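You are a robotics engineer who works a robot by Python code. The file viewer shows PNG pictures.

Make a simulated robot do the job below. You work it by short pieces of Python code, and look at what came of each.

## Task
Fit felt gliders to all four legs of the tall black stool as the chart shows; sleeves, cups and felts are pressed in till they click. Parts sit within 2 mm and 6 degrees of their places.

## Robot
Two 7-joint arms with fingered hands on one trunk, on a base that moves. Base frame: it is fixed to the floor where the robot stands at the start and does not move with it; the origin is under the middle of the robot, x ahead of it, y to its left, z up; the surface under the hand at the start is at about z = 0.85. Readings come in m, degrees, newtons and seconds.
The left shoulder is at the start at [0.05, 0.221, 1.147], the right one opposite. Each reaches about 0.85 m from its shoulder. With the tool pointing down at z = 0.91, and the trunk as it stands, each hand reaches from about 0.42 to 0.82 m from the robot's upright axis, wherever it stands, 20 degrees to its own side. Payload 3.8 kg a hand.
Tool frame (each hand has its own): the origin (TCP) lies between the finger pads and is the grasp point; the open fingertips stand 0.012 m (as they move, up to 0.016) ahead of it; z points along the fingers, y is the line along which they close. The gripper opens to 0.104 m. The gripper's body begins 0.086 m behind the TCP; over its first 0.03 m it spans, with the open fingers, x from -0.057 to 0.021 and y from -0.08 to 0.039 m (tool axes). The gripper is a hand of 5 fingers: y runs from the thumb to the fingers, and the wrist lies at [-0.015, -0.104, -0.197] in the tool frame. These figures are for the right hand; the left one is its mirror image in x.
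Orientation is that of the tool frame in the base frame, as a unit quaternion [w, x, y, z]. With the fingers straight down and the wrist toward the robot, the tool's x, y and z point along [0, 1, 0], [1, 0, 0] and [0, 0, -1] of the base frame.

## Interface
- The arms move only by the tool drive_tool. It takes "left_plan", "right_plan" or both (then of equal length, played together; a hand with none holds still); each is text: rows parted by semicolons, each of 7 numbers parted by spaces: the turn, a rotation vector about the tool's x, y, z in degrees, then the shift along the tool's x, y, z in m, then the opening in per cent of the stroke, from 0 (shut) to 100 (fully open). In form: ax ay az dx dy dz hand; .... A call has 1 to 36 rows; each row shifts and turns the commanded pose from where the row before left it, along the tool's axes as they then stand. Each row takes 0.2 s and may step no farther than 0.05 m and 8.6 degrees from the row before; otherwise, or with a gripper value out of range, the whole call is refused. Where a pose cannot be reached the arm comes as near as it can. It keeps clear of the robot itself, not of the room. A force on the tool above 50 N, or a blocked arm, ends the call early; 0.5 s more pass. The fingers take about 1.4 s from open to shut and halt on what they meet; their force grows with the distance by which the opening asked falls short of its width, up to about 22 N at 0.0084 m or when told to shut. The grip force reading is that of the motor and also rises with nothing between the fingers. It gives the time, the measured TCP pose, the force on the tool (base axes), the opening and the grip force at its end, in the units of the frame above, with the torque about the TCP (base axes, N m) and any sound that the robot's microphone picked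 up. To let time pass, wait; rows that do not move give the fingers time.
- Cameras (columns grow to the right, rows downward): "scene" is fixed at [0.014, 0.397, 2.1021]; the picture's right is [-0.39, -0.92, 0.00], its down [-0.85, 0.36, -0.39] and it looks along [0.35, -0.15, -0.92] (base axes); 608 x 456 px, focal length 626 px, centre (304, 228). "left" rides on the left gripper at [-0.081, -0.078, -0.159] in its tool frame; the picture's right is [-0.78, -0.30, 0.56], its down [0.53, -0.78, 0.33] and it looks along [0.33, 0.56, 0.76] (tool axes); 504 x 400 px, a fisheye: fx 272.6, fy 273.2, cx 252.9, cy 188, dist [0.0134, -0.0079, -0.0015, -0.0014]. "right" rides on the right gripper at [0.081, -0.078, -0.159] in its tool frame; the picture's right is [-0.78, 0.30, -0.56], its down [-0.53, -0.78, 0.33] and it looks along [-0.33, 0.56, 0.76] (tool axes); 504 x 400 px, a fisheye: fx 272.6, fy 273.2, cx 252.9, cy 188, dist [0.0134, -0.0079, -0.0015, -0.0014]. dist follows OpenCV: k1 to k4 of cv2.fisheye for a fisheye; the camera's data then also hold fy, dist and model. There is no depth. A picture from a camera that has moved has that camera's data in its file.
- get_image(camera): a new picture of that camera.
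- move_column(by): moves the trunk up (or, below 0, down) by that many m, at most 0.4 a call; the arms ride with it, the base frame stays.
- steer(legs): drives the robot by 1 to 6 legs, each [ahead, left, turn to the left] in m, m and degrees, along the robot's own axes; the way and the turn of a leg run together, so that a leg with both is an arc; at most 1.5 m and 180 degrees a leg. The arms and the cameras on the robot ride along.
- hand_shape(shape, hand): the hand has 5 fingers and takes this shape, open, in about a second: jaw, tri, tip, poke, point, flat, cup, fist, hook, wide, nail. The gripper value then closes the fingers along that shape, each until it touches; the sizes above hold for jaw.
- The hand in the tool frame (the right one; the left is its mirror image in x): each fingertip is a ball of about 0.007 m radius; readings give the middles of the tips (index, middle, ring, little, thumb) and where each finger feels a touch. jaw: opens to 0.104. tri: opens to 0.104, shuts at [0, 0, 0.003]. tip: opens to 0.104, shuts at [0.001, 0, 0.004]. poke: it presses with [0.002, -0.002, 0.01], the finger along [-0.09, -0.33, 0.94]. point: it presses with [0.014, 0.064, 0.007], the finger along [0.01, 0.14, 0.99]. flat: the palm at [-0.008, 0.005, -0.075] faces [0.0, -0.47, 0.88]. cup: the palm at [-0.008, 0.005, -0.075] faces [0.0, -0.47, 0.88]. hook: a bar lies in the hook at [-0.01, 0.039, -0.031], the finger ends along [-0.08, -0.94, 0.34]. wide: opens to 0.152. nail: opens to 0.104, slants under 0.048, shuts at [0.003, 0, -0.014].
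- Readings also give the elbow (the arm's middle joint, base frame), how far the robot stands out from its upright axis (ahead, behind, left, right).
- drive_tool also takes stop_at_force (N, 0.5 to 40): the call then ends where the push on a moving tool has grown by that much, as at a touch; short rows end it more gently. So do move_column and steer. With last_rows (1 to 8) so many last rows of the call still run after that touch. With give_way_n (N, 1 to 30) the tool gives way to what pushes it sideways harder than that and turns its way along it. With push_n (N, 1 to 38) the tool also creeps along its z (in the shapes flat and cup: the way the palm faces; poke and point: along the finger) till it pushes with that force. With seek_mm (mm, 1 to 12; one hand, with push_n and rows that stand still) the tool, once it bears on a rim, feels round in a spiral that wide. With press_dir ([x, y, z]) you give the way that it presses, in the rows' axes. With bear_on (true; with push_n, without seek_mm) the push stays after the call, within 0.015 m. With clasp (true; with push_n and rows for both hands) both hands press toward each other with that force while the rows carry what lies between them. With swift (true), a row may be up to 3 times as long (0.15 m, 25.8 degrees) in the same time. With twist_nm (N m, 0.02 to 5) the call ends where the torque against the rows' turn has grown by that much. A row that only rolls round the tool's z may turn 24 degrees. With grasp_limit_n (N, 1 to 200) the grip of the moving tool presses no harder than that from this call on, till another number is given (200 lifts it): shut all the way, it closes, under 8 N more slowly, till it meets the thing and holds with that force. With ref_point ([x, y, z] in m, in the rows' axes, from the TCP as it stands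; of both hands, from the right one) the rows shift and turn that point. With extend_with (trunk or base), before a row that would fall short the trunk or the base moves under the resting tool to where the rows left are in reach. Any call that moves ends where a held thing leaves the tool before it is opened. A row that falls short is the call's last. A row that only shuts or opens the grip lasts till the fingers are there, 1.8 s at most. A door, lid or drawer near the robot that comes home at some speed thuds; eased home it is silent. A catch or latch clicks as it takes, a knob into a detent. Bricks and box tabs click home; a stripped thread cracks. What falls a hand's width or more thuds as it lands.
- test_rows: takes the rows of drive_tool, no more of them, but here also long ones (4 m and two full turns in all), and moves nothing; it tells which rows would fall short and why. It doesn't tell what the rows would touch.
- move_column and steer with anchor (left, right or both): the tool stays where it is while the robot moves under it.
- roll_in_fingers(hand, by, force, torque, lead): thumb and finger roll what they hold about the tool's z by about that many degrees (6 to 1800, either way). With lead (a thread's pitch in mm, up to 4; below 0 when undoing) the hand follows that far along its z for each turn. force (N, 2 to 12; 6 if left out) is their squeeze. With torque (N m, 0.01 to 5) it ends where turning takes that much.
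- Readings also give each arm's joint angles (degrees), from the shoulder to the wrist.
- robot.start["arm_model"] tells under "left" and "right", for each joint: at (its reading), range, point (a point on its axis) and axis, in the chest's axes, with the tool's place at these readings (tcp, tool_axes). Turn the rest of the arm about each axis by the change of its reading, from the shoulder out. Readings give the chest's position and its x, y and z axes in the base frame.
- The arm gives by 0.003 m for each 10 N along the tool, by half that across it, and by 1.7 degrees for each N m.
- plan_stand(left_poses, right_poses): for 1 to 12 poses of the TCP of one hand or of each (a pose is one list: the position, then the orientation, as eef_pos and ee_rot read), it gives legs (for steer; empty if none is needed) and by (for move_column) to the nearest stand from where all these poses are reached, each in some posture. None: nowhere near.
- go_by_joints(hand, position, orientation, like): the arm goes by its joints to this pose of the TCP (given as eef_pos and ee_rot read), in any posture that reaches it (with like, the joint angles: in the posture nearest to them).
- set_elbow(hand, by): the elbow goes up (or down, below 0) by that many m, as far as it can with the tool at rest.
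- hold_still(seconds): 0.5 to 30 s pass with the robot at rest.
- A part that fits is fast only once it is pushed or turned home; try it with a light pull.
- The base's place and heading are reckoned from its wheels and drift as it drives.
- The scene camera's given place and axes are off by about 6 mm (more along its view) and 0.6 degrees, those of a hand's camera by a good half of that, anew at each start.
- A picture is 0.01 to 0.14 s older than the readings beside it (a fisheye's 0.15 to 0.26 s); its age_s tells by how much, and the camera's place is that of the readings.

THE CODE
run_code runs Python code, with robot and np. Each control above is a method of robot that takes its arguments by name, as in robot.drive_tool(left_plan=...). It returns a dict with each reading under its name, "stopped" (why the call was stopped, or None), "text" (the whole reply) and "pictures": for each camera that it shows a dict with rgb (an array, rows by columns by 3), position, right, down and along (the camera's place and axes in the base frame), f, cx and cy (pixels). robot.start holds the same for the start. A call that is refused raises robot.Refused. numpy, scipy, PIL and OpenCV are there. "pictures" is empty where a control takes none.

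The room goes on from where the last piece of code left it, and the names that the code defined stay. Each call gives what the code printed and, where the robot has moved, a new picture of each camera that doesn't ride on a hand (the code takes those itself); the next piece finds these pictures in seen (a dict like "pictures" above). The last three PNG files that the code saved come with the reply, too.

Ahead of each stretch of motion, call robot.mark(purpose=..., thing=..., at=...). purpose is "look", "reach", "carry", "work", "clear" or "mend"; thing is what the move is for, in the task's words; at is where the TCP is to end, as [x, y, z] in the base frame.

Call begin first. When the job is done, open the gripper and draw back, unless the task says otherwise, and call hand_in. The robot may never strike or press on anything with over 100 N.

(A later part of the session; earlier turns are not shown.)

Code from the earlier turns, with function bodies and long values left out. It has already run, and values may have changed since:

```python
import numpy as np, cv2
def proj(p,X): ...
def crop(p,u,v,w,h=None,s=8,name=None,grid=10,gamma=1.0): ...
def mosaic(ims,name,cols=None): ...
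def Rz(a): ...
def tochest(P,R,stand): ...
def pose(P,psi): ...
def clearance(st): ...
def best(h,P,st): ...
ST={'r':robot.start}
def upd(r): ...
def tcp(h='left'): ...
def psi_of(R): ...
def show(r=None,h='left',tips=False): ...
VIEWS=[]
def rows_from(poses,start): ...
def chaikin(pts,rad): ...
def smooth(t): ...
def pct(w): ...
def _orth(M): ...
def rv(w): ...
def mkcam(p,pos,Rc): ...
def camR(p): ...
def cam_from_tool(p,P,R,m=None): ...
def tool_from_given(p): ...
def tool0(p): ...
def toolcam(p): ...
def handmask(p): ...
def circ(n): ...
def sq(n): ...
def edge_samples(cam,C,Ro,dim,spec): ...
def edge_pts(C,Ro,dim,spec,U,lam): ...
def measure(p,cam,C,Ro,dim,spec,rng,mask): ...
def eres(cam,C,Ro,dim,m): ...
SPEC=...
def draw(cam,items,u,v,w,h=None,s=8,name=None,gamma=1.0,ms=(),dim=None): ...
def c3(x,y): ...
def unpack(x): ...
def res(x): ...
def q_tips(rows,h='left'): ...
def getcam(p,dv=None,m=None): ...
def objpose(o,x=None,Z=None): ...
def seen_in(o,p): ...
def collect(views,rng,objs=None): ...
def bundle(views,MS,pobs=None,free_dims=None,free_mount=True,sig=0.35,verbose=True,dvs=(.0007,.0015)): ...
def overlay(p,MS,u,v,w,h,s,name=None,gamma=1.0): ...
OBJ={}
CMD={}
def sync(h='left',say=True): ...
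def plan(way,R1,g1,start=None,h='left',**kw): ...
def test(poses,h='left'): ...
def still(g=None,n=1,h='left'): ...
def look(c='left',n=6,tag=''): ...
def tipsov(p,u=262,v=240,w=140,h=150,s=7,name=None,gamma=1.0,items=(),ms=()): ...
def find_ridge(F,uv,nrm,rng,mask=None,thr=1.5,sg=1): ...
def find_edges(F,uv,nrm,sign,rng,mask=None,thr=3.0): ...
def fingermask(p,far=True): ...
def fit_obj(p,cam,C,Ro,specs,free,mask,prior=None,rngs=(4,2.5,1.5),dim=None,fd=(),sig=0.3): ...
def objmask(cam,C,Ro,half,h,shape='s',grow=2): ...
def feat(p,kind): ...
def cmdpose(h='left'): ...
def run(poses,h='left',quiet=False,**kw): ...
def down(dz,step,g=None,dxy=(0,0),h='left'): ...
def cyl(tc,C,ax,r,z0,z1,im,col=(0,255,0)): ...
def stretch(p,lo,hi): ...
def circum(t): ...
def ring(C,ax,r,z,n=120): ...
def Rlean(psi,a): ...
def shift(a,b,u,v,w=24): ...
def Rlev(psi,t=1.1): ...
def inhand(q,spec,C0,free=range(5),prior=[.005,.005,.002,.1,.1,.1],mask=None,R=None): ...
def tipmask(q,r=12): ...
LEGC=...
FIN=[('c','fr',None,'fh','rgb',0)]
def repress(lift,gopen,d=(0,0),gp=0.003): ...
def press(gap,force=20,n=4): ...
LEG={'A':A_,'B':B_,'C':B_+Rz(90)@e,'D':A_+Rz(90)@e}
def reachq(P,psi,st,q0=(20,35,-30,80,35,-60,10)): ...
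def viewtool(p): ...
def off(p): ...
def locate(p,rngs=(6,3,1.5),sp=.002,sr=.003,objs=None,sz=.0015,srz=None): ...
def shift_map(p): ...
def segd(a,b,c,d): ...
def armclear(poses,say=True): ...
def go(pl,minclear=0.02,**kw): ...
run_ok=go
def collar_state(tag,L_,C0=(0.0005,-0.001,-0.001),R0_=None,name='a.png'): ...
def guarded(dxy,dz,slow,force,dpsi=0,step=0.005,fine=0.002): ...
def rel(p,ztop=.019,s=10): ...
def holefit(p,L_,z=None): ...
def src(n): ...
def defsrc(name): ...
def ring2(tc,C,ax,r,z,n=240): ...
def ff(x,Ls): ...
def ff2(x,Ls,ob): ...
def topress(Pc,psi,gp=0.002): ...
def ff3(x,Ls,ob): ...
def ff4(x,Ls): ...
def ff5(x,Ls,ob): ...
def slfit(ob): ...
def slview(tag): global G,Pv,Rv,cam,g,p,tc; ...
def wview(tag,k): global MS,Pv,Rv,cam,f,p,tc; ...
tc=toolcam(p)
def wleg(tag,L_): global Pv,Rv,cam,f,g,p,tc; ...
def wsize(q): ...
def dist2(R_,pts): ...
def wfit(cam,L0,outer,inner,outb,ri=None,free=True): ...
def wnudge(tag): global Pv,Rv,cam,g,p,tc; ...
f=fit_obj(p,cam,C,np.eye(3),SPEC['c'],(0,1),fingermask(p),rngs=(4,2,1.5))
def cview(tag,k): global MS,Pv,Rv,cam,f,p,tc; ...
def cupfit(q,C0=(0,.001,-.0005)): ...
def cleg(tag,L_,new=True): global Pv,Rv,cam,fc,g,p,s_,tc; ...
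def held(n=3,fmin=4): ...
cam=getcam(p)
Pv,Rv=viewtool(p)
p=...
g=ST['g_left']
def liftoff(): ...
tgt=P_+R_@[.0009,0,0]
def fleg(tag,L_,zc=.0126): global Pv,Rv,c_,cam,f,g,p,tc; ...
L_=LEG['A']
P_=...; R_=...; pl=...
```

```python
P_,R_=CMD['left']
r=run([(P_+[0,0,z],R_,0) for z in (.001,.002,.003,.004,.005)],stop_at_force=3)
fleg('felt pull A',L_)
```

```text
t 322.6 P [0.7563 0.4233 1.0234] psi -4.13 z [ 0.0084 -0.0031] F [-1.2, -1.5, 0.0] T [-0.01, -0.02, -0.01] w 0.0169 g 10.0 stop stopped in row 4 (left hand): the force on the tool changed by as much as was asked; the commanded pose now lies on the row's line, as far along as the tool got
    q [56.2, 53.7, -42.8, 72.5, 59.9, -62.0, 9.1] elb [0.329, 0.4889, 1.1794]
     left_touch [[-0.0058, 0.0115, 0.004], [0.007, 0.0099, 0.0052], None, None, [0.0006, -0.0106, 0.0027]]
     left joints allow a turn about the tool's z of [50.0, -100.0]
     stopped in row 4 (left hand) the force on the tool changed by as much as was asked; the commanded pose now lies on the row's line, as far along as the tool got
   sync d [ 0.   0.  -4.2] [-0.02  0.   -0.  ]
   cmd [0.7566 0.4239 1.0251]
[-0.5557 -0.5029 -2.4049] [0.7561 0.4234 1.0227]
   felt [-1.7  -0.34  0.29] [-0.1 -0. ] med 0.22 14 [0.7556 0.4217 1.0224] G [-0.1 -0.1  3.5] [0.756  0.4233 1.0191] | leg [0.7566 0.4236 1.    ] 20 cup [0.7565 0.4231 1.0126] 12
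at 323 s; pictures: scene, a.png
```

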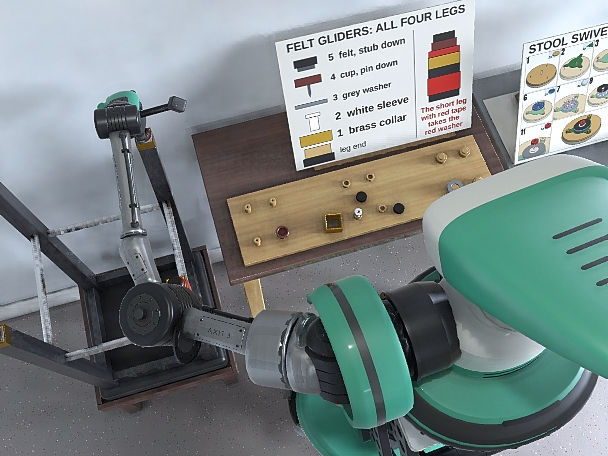

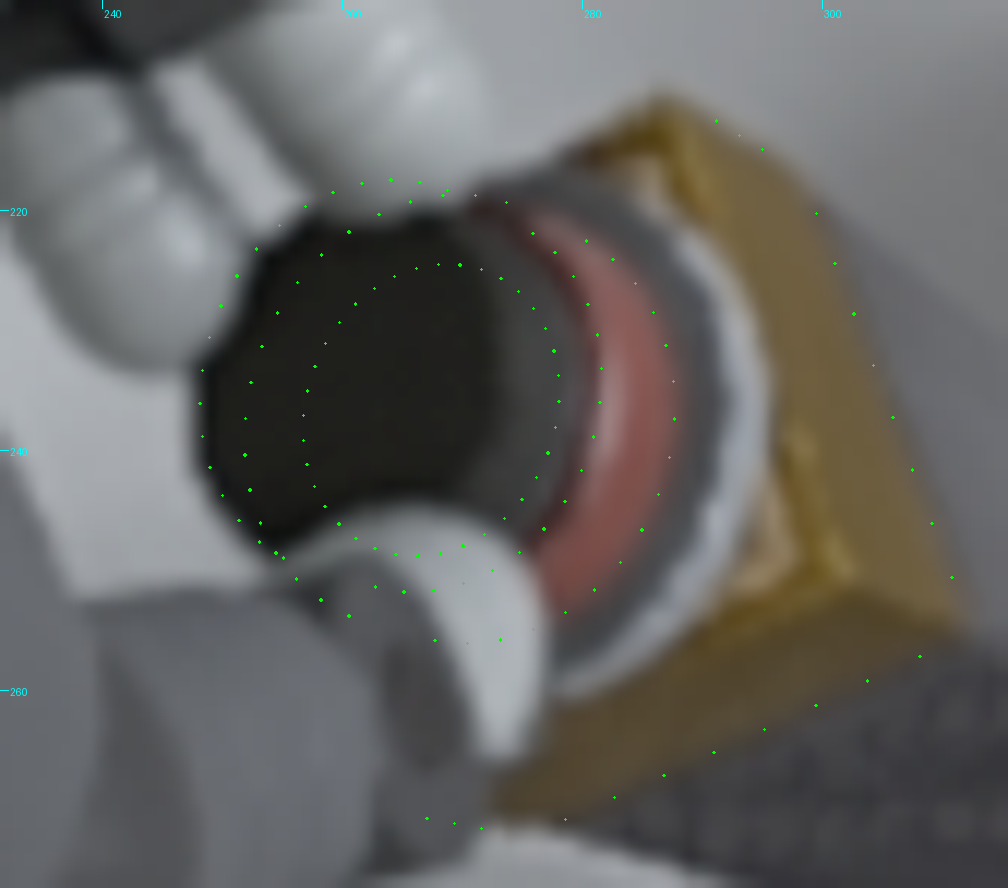

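```python
robot.mark(purpose='clear',thing='felt',at=[0.7566,0.4239,1.06])
P_,R_=CMD['left']; go_=pct(0.037)
pl=[(P_+[0,0,-.0005],R_,go_)]*2; pl+=plan([P_+[0,0,.038]],R_,go_,start=pl[-1][:2],g0=go_,v=0.02); pl+=[pl[-1]]*2
run(pl,grasp_limit_n=200)
def stackview(q,L_,zc):
    cam=getcam(q); yaw=ST.get('yaw',-7.15); mk=fingermask(q)
    g=fit_obj(q,cam,L_,Rz(yaw),LEGC[1:],(0,1),mk,rngs=(3,2,1.5))
    c=fit_obj(q,cam,g['C']+[0,0,zc],np.eye(3),SPEC['c'][:1],(2,),mk,rngs=(2,1.5))
    f=fit_obj(q,cam,g['C']+[0,0,zc+.0078],np.eye(3),[('c','fr',None,None,'dark',1,'far')],(2,),mk,rngs=(3,2,1.5))
    print(q['tag'],'leg',g['C'],'cup top +%.1f'%((c['C']-g['C'])[2]*1000),c['n'],'felt top +%.1f'%((f['C']-g['C'])[2]*1000),f['n'])
    uv=proj(cam,g['C']+[0,0,.006]); return draw(cam,[(g['C'],Rz(yaw),LEGC[1:]),(f['C'],np.eye(3),FIN)],int(uv[0]),int(uv[1]),70,70,13,gamma=.7)
p=look('left',16,'done A'); print([v['tag'] for v in VIEWS if 'B' in v['tag']][-4:])
q=[v for v in VIEWS if 'B' in v['tag']][-1]
mosaic([stackview(p,LEG['A'],.0126),stackview(q,LEG['B'],.0152)],'a.png',2)
```

```text
t 324.9 P [0.7568 0.4246 1.0619] psi -4.13 z [ 0.0056 -0.003 ] F [-0.1, -0.7, -0.4] T [0.01, 0.02, 0.02] w 0.0364 g 0.0 stop None
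    q [59.8, 53.8, -41.8, 73.1, 60.3, -66.7, 8.8] elb [0.3328, 0.4894, 1.1931]
     left_mean force [-0.21, -0.08, 0.27]
     right_mean force [0.33, 0.18, 0.07]
     left joints allow a turn about the tool's z of [50.0, -100.0]
['felt in B', 'pressed felt B', 'B done', 'B done']
done A leg [0.7564 0.4232 1.    ] cup top +11.7 22 felt top +21.0 16
Traceback (most recent call last):
  File "code175", line 14, in <module>
    mosaic([stackview(p,LEG['A'],.0126),stackview(q,LEG['B'],.0152)],'a.png',2)
                                        ~~~~~~~~~^^^^^^^^^^^^^^^^^^
  File "code175", line 6, in stackview
    cam=getcam(q); yaw=ST.get('yaw',-7.15); mk=fingermask(q)
                                               ~~~~~~~~~~^^^
KeyError: 'scene'
at 325 s; pictures: scene
```

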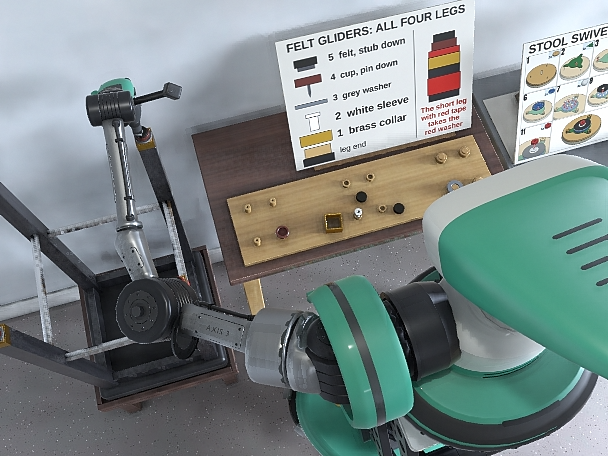

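```python
q=[v for v in VIEWS if v['tag']=='B done' and v['cam']=='left'][-1]
mosaic([stackview(p,LEG['A'],.0126),stackview(q,LEG['B'],.0152)],'a.png',2)
```

```text
done A leg [0.7564 0.4232 1.    ] cup top +11.7 22 felt top +21.0 16
Traceback (most recent call last):
  File "code176", line 2, in <module>
    mosaic([stackview(p,LEG['A'],.0126),stackview(q,LEG['B'],.0152)],'a.png',2)
                                        ~~~~~~~~~^^^^^^^^^^^^^^^^^^
  File "code175", line 10, in stackview
    print(q['tag'],'leg',g['C'],'cup top +%.1f'%((c['C']-g['C'])[2]*1000),c['n'],'felt top +%.1f'%((f['C']-g['C'])[2]*1000),f['n'])
                                                  ~^^^^^
TypeError: 'NoneType' object is not subscriptable
at 325 s; pictures: none, as the robot has not moved
```

```python
def stackview(q,L_,zc,zf):
    cam=getcam(q); yaw=ST.get('yaw',-7.15); mk=fingermask(q)
    g=fit_obj(q,cam,L_,Rz(yaw),LEGC[1:],(0,1),mk,rngs=(3,2,1.5))
    f=fit_obj(q,cam,g['C']+[0,0,zf],np.eye(3),[('c','fr',None,None,'dark',1,'far')],(2,),mk,rngs=(3,2,1.5))
    print(q['tag'],'leg',g['C'],'felt top',None if f is None else ((f['C']-g['C'])[2]*1000,f['n']))
    uv=proj(cam,g['C']+[0,0,.006]); return draw(cam,[(g['C'],Rz(yaw),LEGC[1:]),(g['C']+[0,0,zf],np.eye(3),FIN),(g['C']+[0,0,zc],np.eye(3),SPEC['c'][:1])],int(uv[0]),int(uv[1]),70,70,13,gamma=.6)
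mosaic([stackview(p,LEG['A'],.0122,.0205),stackview(q,LEG['B'],.0152,.0235)],'a.png',2)
```

```text
done A leg [0.7564 0.4232 1.    ] felt top (np.float64(21.03162577368711), 16)
B done leg [0.4284 0.4651 0.9985] felt top (np.float64(24.422246931721347), 13)
at 325 s; pictures: a.png
```

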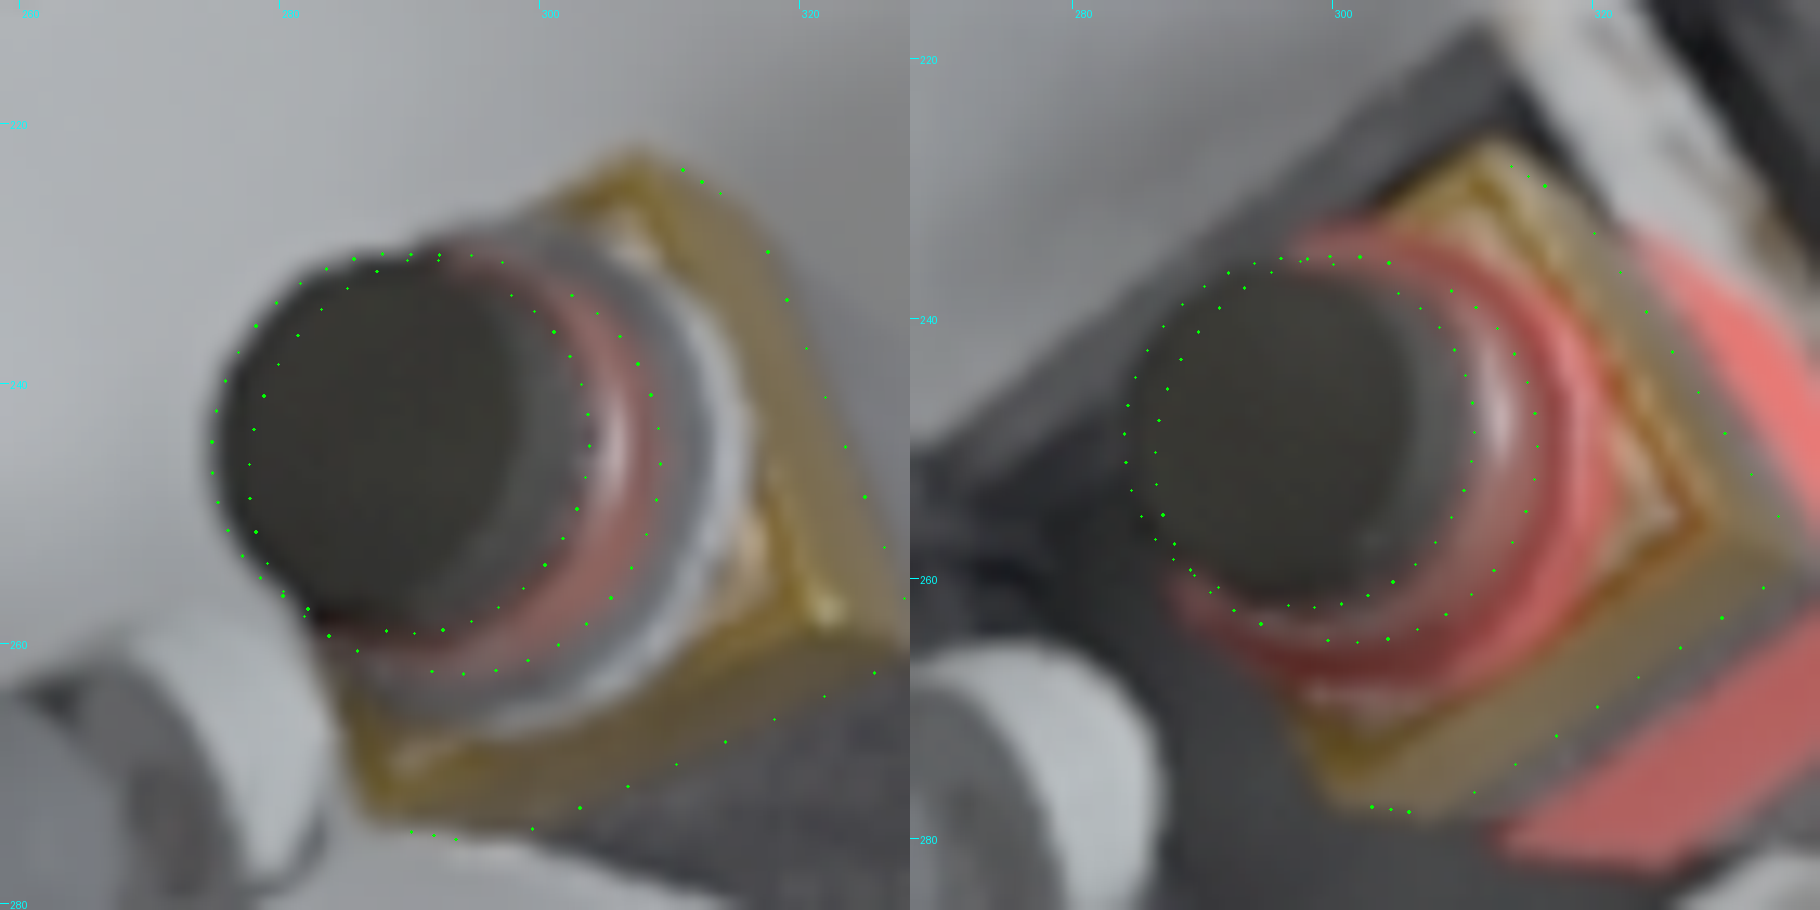

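```python
C,_=objpose(OBJ['f3']); Rn=Rlev(-22,0.5); P_=CMD['left'][0]
robot.mark(purpose='reach',thing='felt',at=[C[0],C[1],0.875])
tg=np.array([C[0],C[1],0.897])-Rn@[0,.001,0]
pl=plan([[P_[0]-.03,P_[1]-.03,1.075],[0.58,0.23,1.06],[C[0]+.005,C[1]+.015,0.99],tg],Rn,pct(0.037),rad=[0.03,0.1,0.06],turn=(0.1,0.85)); pl+=[pl[-1]]*2
print(len(pl)); run_ok(pl)
cview('over f3','f3')
```

```text
19
   arm clearance (np.float64(0.048), 'B elbow', 12) end q [ 41.  24. -79. 118.   9. -84.  66.] elbow [0.334 0.358 1.062]
t 328.9 P [ 0.4511 -0.0235  0.896 ] psi -21.76 z [ 0.0083 -0.0016] F [0.0, 0.3, -0.5] T [0.04, 0.03, 0.01] w 0.0364 g 0.0 stop None
    q [41.1, 23.7, -79.2, 117.8, 9.0, -84.4, 66.3] elb [0.3364, 0.3547, 1.0595]
     left_mean force [0.02, -0.17, 0.08]
     right_mean force [0.27, -0.13, 0.13]
     left joints allow a turn about the tool's z of [230.0, -60.0]
   locate dv [ 0.13  0.51 -0.58] [ 0.01 -0.01  0.06] med px 0.18 ['f3', 'k3', 'sl3', 'w2']
[ 0.4511 -0.0235  0.896 ] [ 0.0823 -0.6625 -2.0585] [ 0.4498 -0.0234  0.8949] top in tool [ 0.64  0.54 21.2 ] med 0.16 31 [[-0.0081, 0.026, 0.004], [0.0085, 0.0256, 0.0046], [-0.0006, -0.0261, 0.0029]]
at 329 s; pictures: scene, a.png
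```

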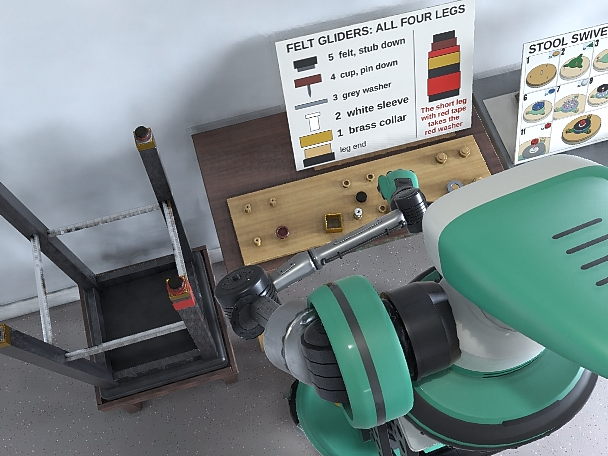

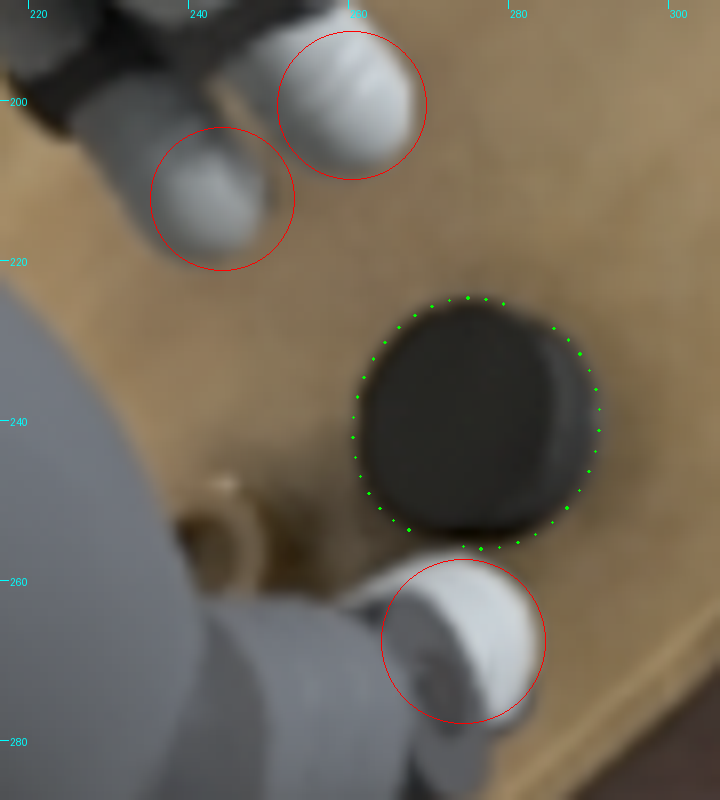

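```python
P_,R_=CMD['left']; tgt=P_+R_@[.0003,-.0003,0]; tgt[2]=0.8768
pl=plan([tgt],R_,pct(0.037),v=0.007); pl+=[pl[-1]]*2
run_ok(pl,stop_at_force=4); cview('at f3','f3')
```

```text
arm clearance (np.float64(0.061), 'B elbow', 0) end q [ 40.  24. -80. 116.   7. -81.  67.] elbow [0.328 0.359 1.057]
t 330.4 P [ 0.4497 -0.0225  0.8763] psi -21.76 z [ 0.0083 -0.0016] F [0.4, -0.1, -0.2] T [-0.01, -0.03, 0.01] w 0.0364 g 0.1 stop None
    q [39.7, 23.9, -80.3, 115.6, 7.1, -81.7, 66.8] elb [0.3257, 0.3576, 1.0558]
     left_mean force [-0.09, -0.22, -0.01]
     right_mean force [0.11, -0.02, -0.21]
     left joints allow a turn about the tool's z of [230.0, -50.0]
   locate dv [ 0.57 -0.57 -1.81] [-0.01 -0.    0.05] med px 0.20 ['f3', 'k3', 'sl3', 'w2']
[ 0.4497 -0.0225  0.8763] [-0.0659 -0.4857 -2.2503] [ 0.4495 -0.0228  0.8745] top in tool [0.33 1.31 0.82] med 0.10 36 [[-0.0081, 0.026, 0.004], [0.0085, 0.0256, 0.0046], [-0.0006, -0.0261, 0.0029]]
at 330 s; pictures: scene, a.png
```

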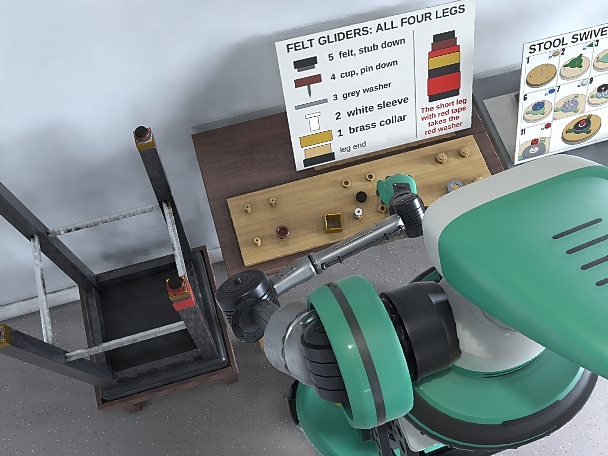

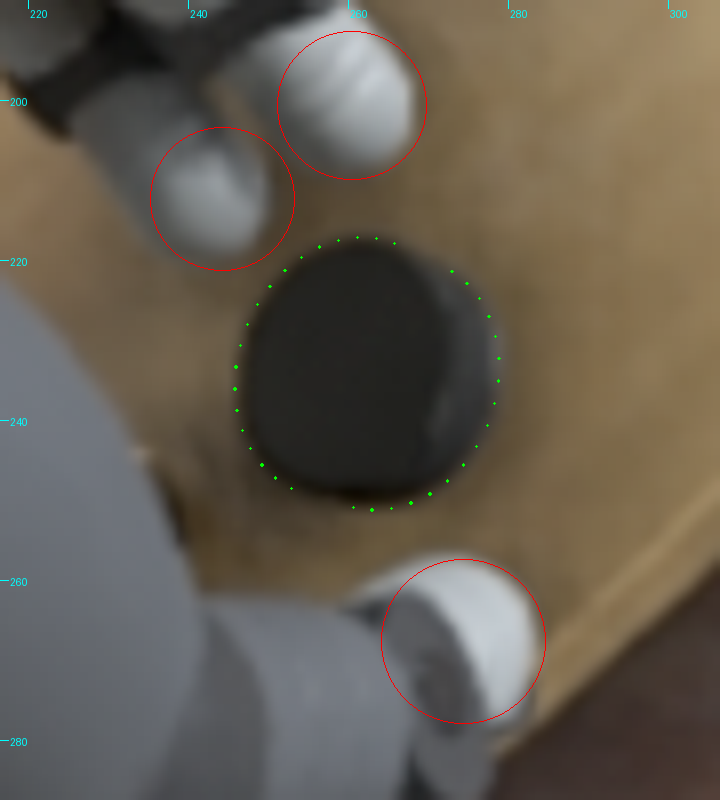

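```python
run(still(0),grasp_limit_n=10); print(ST['r']['left_fingertips'])
OBJ['f3']['to']=len(VIEWS)-1
L_=LEG['C']
if held():
    robot.mark(purpose='carry',thing='felt',at=[L_[0],L_[1],1.023])
    P_,R_=CMD['left']; Rn=Rlev(15,0.5); G,_=circum(np.array(ST['r']['left_fingertips'])[[0,1,4]])
    tg=np.array([L_[0],L_[1],1.034])-Rn@[G[0],G[1],0]+[.001,0,0]
    pl=plan([[P_[0],P_[1],0.99],[0.55,0.32,1.085],[0.55,0.62,1.085],[tg[0],tg[1],1.08],tg],Rn,0,rad=[0.06,0.1,0.1,0.03],turn=(0.1,0.8)); pl+=[pl[-1]]*2
    print(len(pl)); run_ok(pl)
    fleg('felt over C',L_,.0124)
```

```text
t 331.8 P [ 0.4499 -0.0225  0.8766] psi -21.76 z [ 0.0083 -0.0016] F [0.0, -0.4, -0.2] T [0.0, 0.04, -0.01] w 0.0157 g 7.4 stop None
    q [39.7, 23.9, -80.2, 115.6, 7.1, -81.7, 66.8] elb [0.3257, 0.3576, 1.0558]
     left_mean force [0.02, -0.28, 0.34]
     left_touch [[-0.0058, 0.0089, 0.0048], [0.0049, 0.0085, 0.0039], None, None, [-0.0011, -0.0126, 0.003]]
     right_mean force [-0.17, -0.26, -0.11]
     left joints allow a turn about the tool's z of [230.0, -50.0]
[[-0.0091, 0.0148, 0.0042], [0.0082, 0.015, 0.0033], [0.0241, -0.0066, -0.0559], [0.0366, -0.0083, -0.0623], [0.0008, -0.0198, 0.0035]]
28
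   arm clearance (np.float64(0.047), 'B elbow', 4) end q [ 54. 106. -76.  67. 129. -40. -33.] elbow [0.129 0.568 1.312]
t 337.6 P [0.4721 0.7937 1.0347] psi 14.79 z [0.0065 0.0051] F [-1.0, 0.8, 0.0] T [0.01, -0.03, -0.02] w 0.0149 g 6.8 stop None
    q [56.9, 106.3, -77.1, 67.2, 127.0, -40.7, -32.6] elb [0.1278, 0.5712, 1.3081]
     left_mean force [0.31, 0.34, -0.02]
     left_touch [[-0.0063, 0.0094, 0.0045], [0.0053, 0.0113, 0.0039], None, None, [0.0, -0.0123, 0.0036]]
     right_mean force [-0.03, -0.15, -0.34]
     left joints allow a turn about the tool's z of [40.0, -140.0]
[-1.071   1.0561  0.3571] [0.4724 0.7941 1.0344]
   felt [-0.08 -1.45  0.28] [-0.1  0.5] med 0.22 14 [0.471  0.7936 1.0341] G [ 0.9 -0.8  4. ] [0.4714 0.7948 1.0304] | leg [0.471  0.7929 0.9998] 17 cup [0.4719 0.7935 1.0122] 28
at 338 s; pictures: scene, a.png
```

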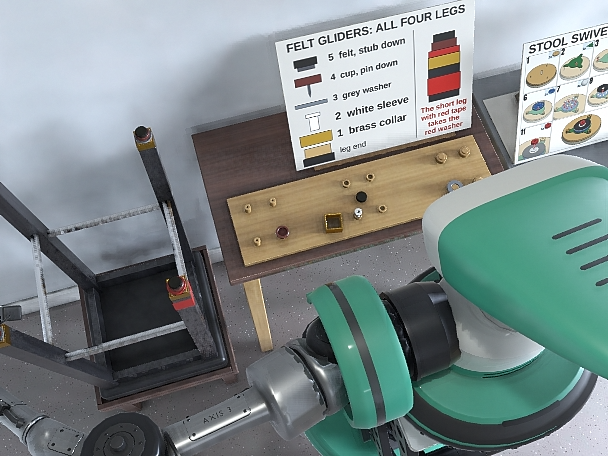

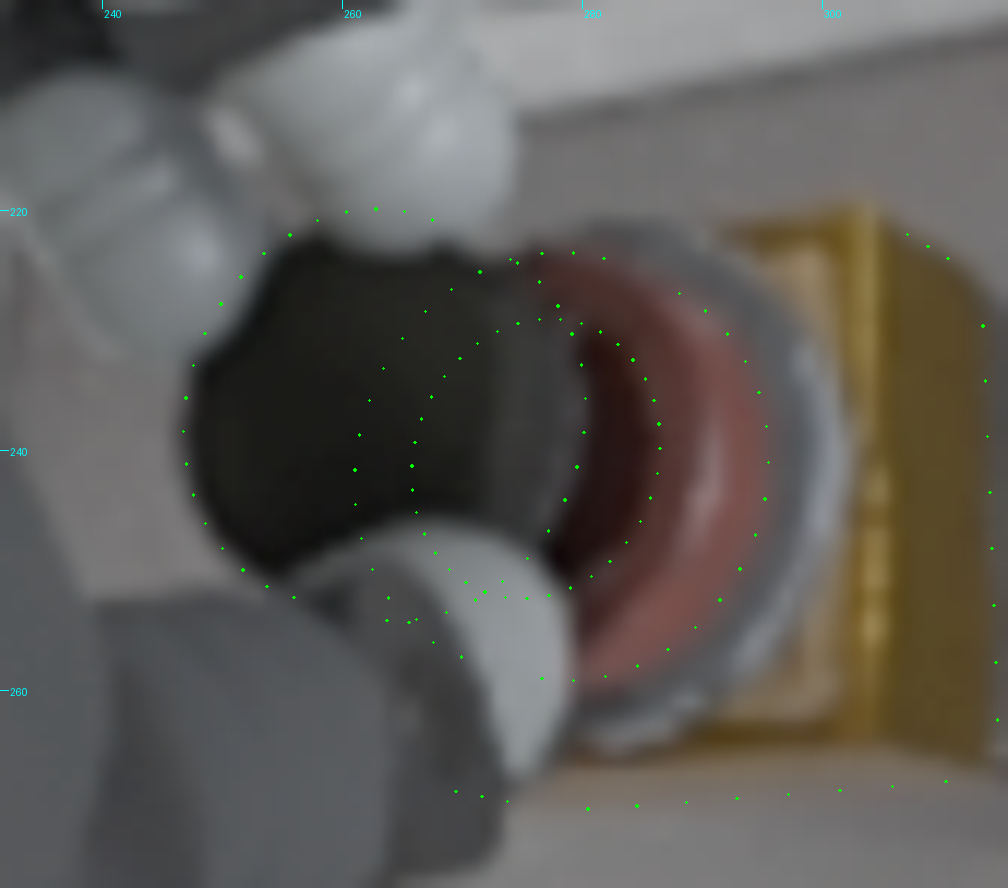

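```python
robot.mark(purpose='work',thing='felt',at=[0.4724,0.793,1.023])
guarded((.0003,-.0007),0.018,0.010,7,step=0.003)
fleg('felt in C',L_,.0124)
```

```text
t 339.5 P [0.473  0.7918 1.0239] psi 14.95 z [0.0065 0.0051] F [-1.5, -1.3, 1.9] T [0.0, -0.02, 0.01] w 0.0145 g 9.9 stop stopped in row 7 (left hand): the force on the tool changed by as much as was asked; the commanded pose now lies on the row's line, as far along as the tool got
    q [57.0, 105.7, -78.7, 67.2, 127.9, -39.3, -33.3] elb [0.1297, 0.5673, 1.308]
     left_touch [[-0.0058, 0.0084, 0.0038], [0.0043, 0.0095, 0.0058], None, None, [-0.0015, -0.0131, 0.0036]]
     left joints allow a turn about the tool's z of [40.0, -20.0]
     heard snap
     stopped in row 7 (left hand) the force on the tool changed by as much as was asked; the commanded pose now lies on the row's line, as far along as the tool got
   sync d [0.06 0.03 7.26] [-0.01  0.02 -0.02]
   cmd [0.4738 0.7923 1.0233]
[-1.4393 -0.7598  0.6185] [0.4724 0.7916 1.0239]
   felt [-0.88 -2.38  0.2 ] [-0.2  0.4] med 0.62 16 [0.4703 0.7901 1.0237] G [ 0.3 -1.   4.1] [0.4714 0.7916 1.0198] | leg [0.4706 0.7919 0.9998] 14 cup [0.4714 0.7923 1.0122] 11
at 340 s; pictures: scene, a.png
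```

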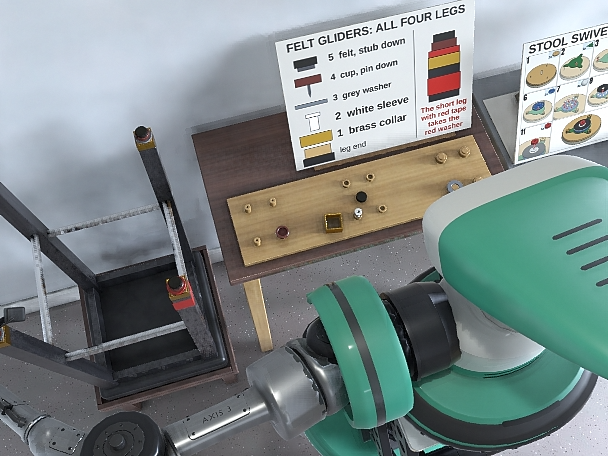

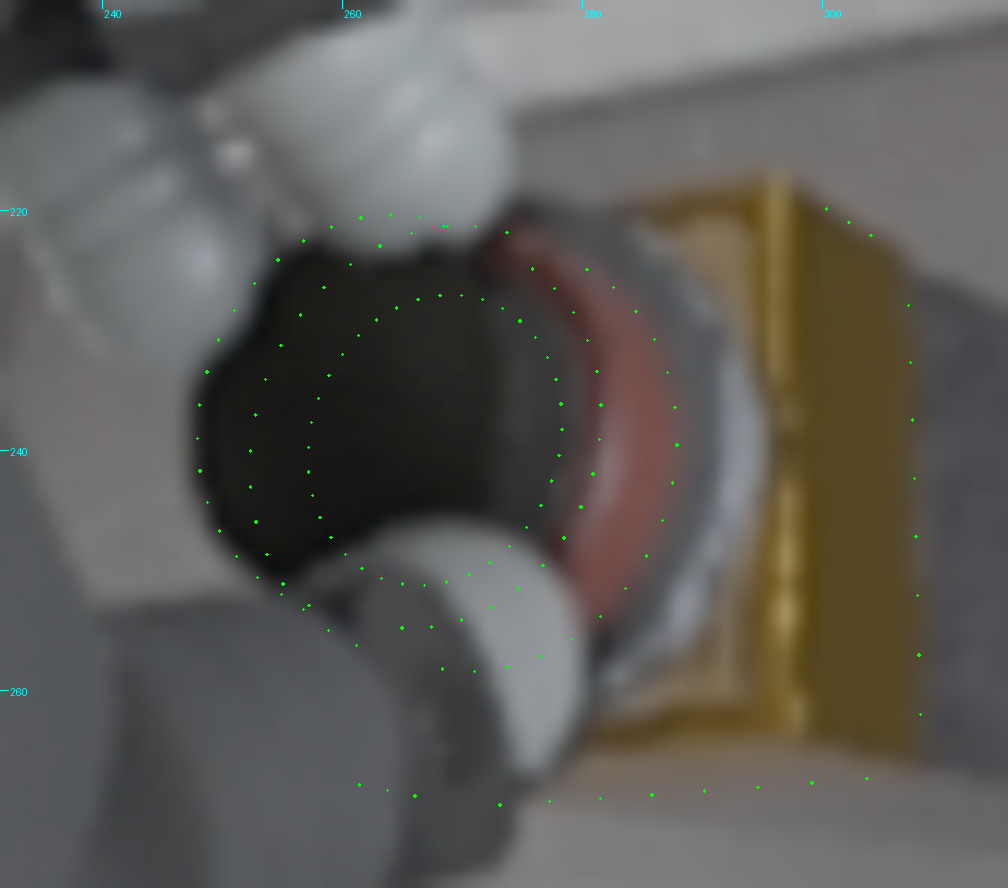

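```python
P_,R_=CMD['left']
r=run([(P_+[0,0,z],R_,0) for z in (.001,.002,.003,.004,.005,.006)],stop_at_force=3.5)
if r['stopped'] and 'force' in r['stopped']:
    robot.mark(purpose='clear',thing='felt',at=[0.473,0.792,1.07])
    P_,R_=CMD['left']; go_=pct(0.037)
    pl=[(P_,R_,go_)]*2; pl+=plan([P_+[0,0,.042]],R_,go_,start=pl[-1][:2],g0=go_,v=0.02); pl+=[pl[-1]]*2
    run(pl,grasp_limit_n=200)
    p=look('left',16,'done C'); stackview(p,LEG['C'],.0122,.0208).save('a.png')
    mosaic([crop(p,252,200,504,400,s=3,grid=100)],'b.png')
```

```text
t 341.0 P [0.4732 0.7916 1.0241] psi 14.79 z [0.0037 0.0048] F [-1.8, -2.8, 1.1] T [0.0, 0.04, -0.01] w 0.0144 g 10.1 stop stopped in row 5 (left hand): the force on the tool changed by as much as was asked; the commanded pose now lies on the row's line, as far along as the tool got
    q [57.0, 105.7, -78.5, 67.1, 127.7, -39.5, -33.1] elb [0.1297, 0.5673, 1.308]
     left_touch [[-0.0056, 0.0089, 0.0034], [0.0053, 0.011, 0.0036], None, None, [-0.001, -0.0133, 0.0034]]
     left joints allow a turn about the tool's z of [40.0, -140.0]
     stopped in row 5 (left hand) the force on the tool changed by as much as was asked; the commanded pose now lies on the row's line, as far along as the tool got
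   sync d [ 0.  -0.  -4.3] [0.   0.   0.01]
   cmd [0.4738 0.7923 1.025 ]
t 343.8 P [0.4752 0.7928 1.0674] psi 14.79 z [0.0037 0.0048] F [-0.3, -0.3, -0.2] T [0.02, 0.0, -0.02] w 0.0364 g 0.1 stop None
    q [56.3, 107.7, -71.6, 67.8, 123.2, -45.1, -29.4] elb [0.1215, 0.5683, 1.32]
     left_mean force [-0.06, -0.13, -0.06]
     right_mean force [0.15, -0.56, 0.16]
     left joints allow a turn about the tool's z of [40.0, -90.0]
done C leg [0.4717 0.7923 0.9998] felt top (np.float64(22.52204484427689), 16)
at 344 s; pictures: scene, a.png, b.png
```

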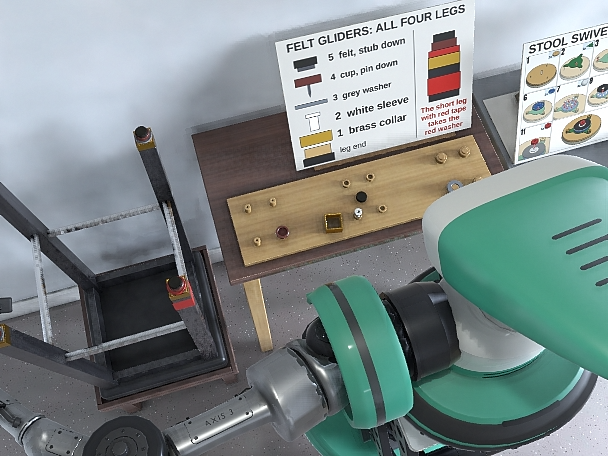

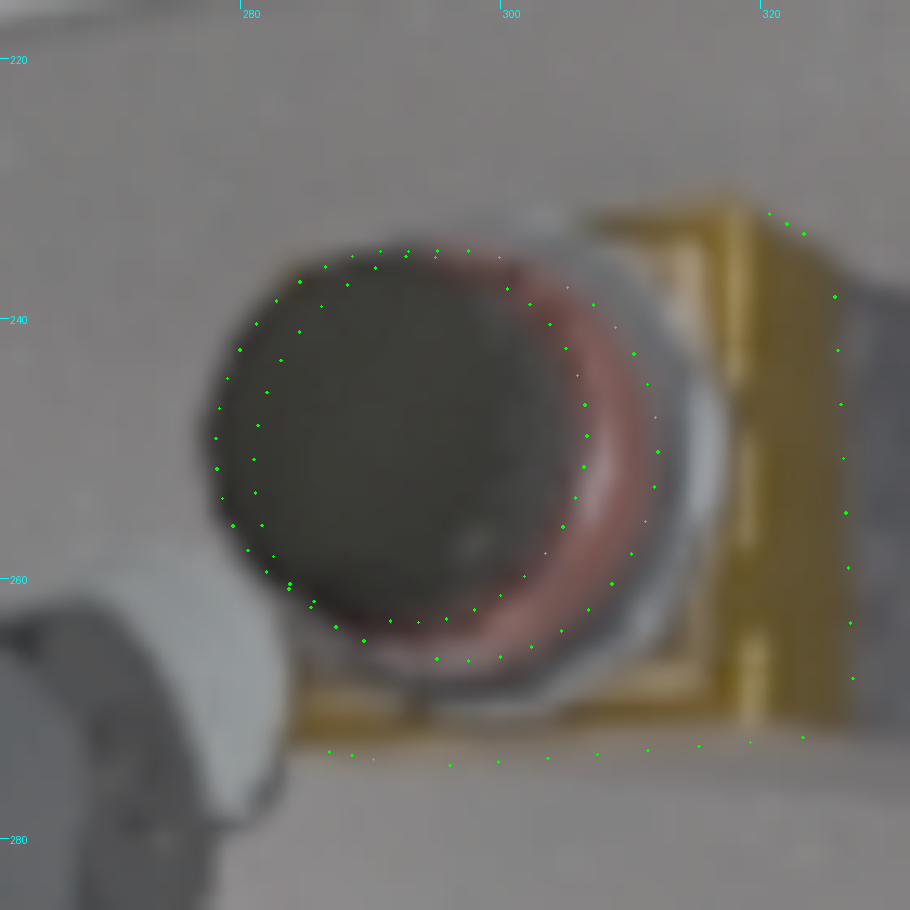

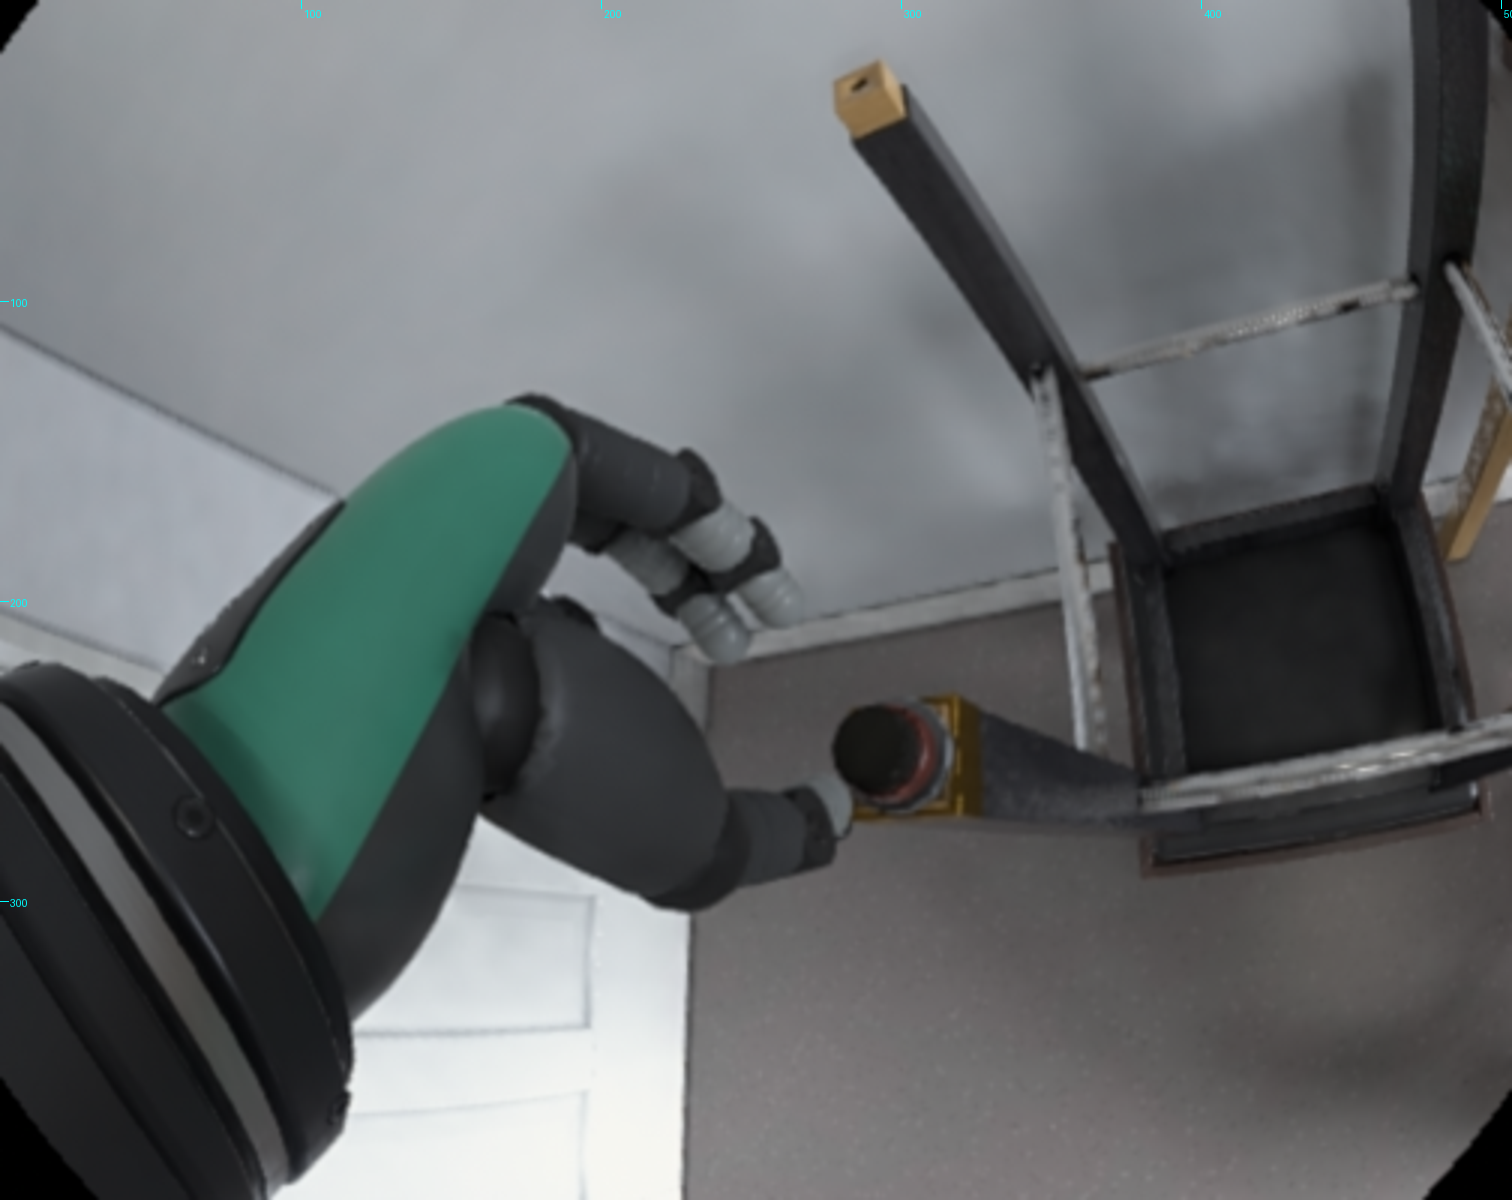

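```python
for nm in ['armclear','segd','ik','tochest','clearance']:
    for s in defsrc(nm)[-1:]: print(s)
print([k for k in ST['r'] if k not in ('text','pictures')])
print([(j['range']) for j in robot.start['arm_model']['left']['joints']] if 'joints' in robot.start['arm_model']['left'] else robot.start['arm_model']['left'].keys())
```

```text
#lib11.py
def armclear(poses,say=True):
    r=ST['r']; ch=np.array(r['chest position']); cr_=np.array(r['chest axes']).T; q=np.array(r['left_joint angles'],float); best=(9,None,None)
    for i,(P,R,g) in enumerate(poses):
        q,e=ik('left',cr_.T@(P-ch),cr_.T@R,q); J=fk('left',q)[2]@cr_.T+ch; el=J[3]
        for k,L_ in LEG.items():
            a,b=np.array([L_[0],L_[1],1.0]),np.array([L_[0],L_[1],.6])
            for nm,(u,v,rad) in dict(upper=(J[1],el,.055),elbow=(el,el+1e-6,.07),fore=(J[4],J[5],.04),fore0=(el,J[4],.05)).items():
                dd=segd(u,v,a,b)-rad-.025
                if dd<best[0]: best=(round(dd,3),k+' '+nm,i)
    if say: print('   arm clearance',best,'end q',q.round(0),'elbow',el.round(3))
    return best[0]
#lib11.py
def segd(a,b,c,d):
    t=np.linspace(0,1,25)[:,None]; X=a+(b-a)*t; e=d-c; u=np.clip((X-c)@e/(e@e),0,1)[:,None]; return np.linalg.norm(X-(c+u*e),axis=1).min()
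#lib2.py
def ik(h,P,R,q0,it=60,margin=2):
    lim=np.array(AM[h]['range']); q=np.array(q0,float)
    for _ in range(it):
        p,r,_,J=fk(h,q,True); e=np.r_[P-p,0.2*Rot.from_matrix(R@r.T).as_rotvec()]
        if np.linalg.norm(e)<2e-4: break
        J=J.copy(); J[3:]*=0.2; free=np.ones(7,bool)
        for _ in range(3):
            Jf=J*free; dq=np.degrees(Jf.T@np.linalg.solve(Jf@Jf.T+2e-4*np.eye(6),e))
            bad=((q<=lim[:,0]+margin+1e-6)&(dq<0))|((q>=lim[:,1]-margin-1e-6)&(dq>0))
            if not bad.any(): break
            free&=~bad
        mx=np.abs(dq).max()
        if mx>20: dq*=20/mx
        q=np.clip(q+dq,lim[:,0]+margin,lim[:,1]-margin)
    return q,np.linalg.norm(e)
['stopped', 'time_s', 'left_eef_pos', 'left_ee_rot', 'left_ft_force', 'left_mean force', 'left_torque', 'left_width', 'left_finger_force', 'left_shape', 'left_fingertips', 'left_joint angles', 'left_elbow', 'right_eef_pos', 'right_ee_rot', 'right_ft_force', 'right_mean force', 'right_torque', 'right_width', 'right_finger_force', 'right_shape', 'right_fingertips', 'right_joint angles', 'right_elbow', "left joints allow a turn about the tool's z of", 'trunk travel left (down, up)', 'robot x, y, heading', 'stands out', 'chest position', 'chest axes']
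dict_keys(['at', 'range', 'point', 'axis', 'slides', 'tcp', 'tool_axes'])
at 344 s; pictures: none, as the robot has not moved
```

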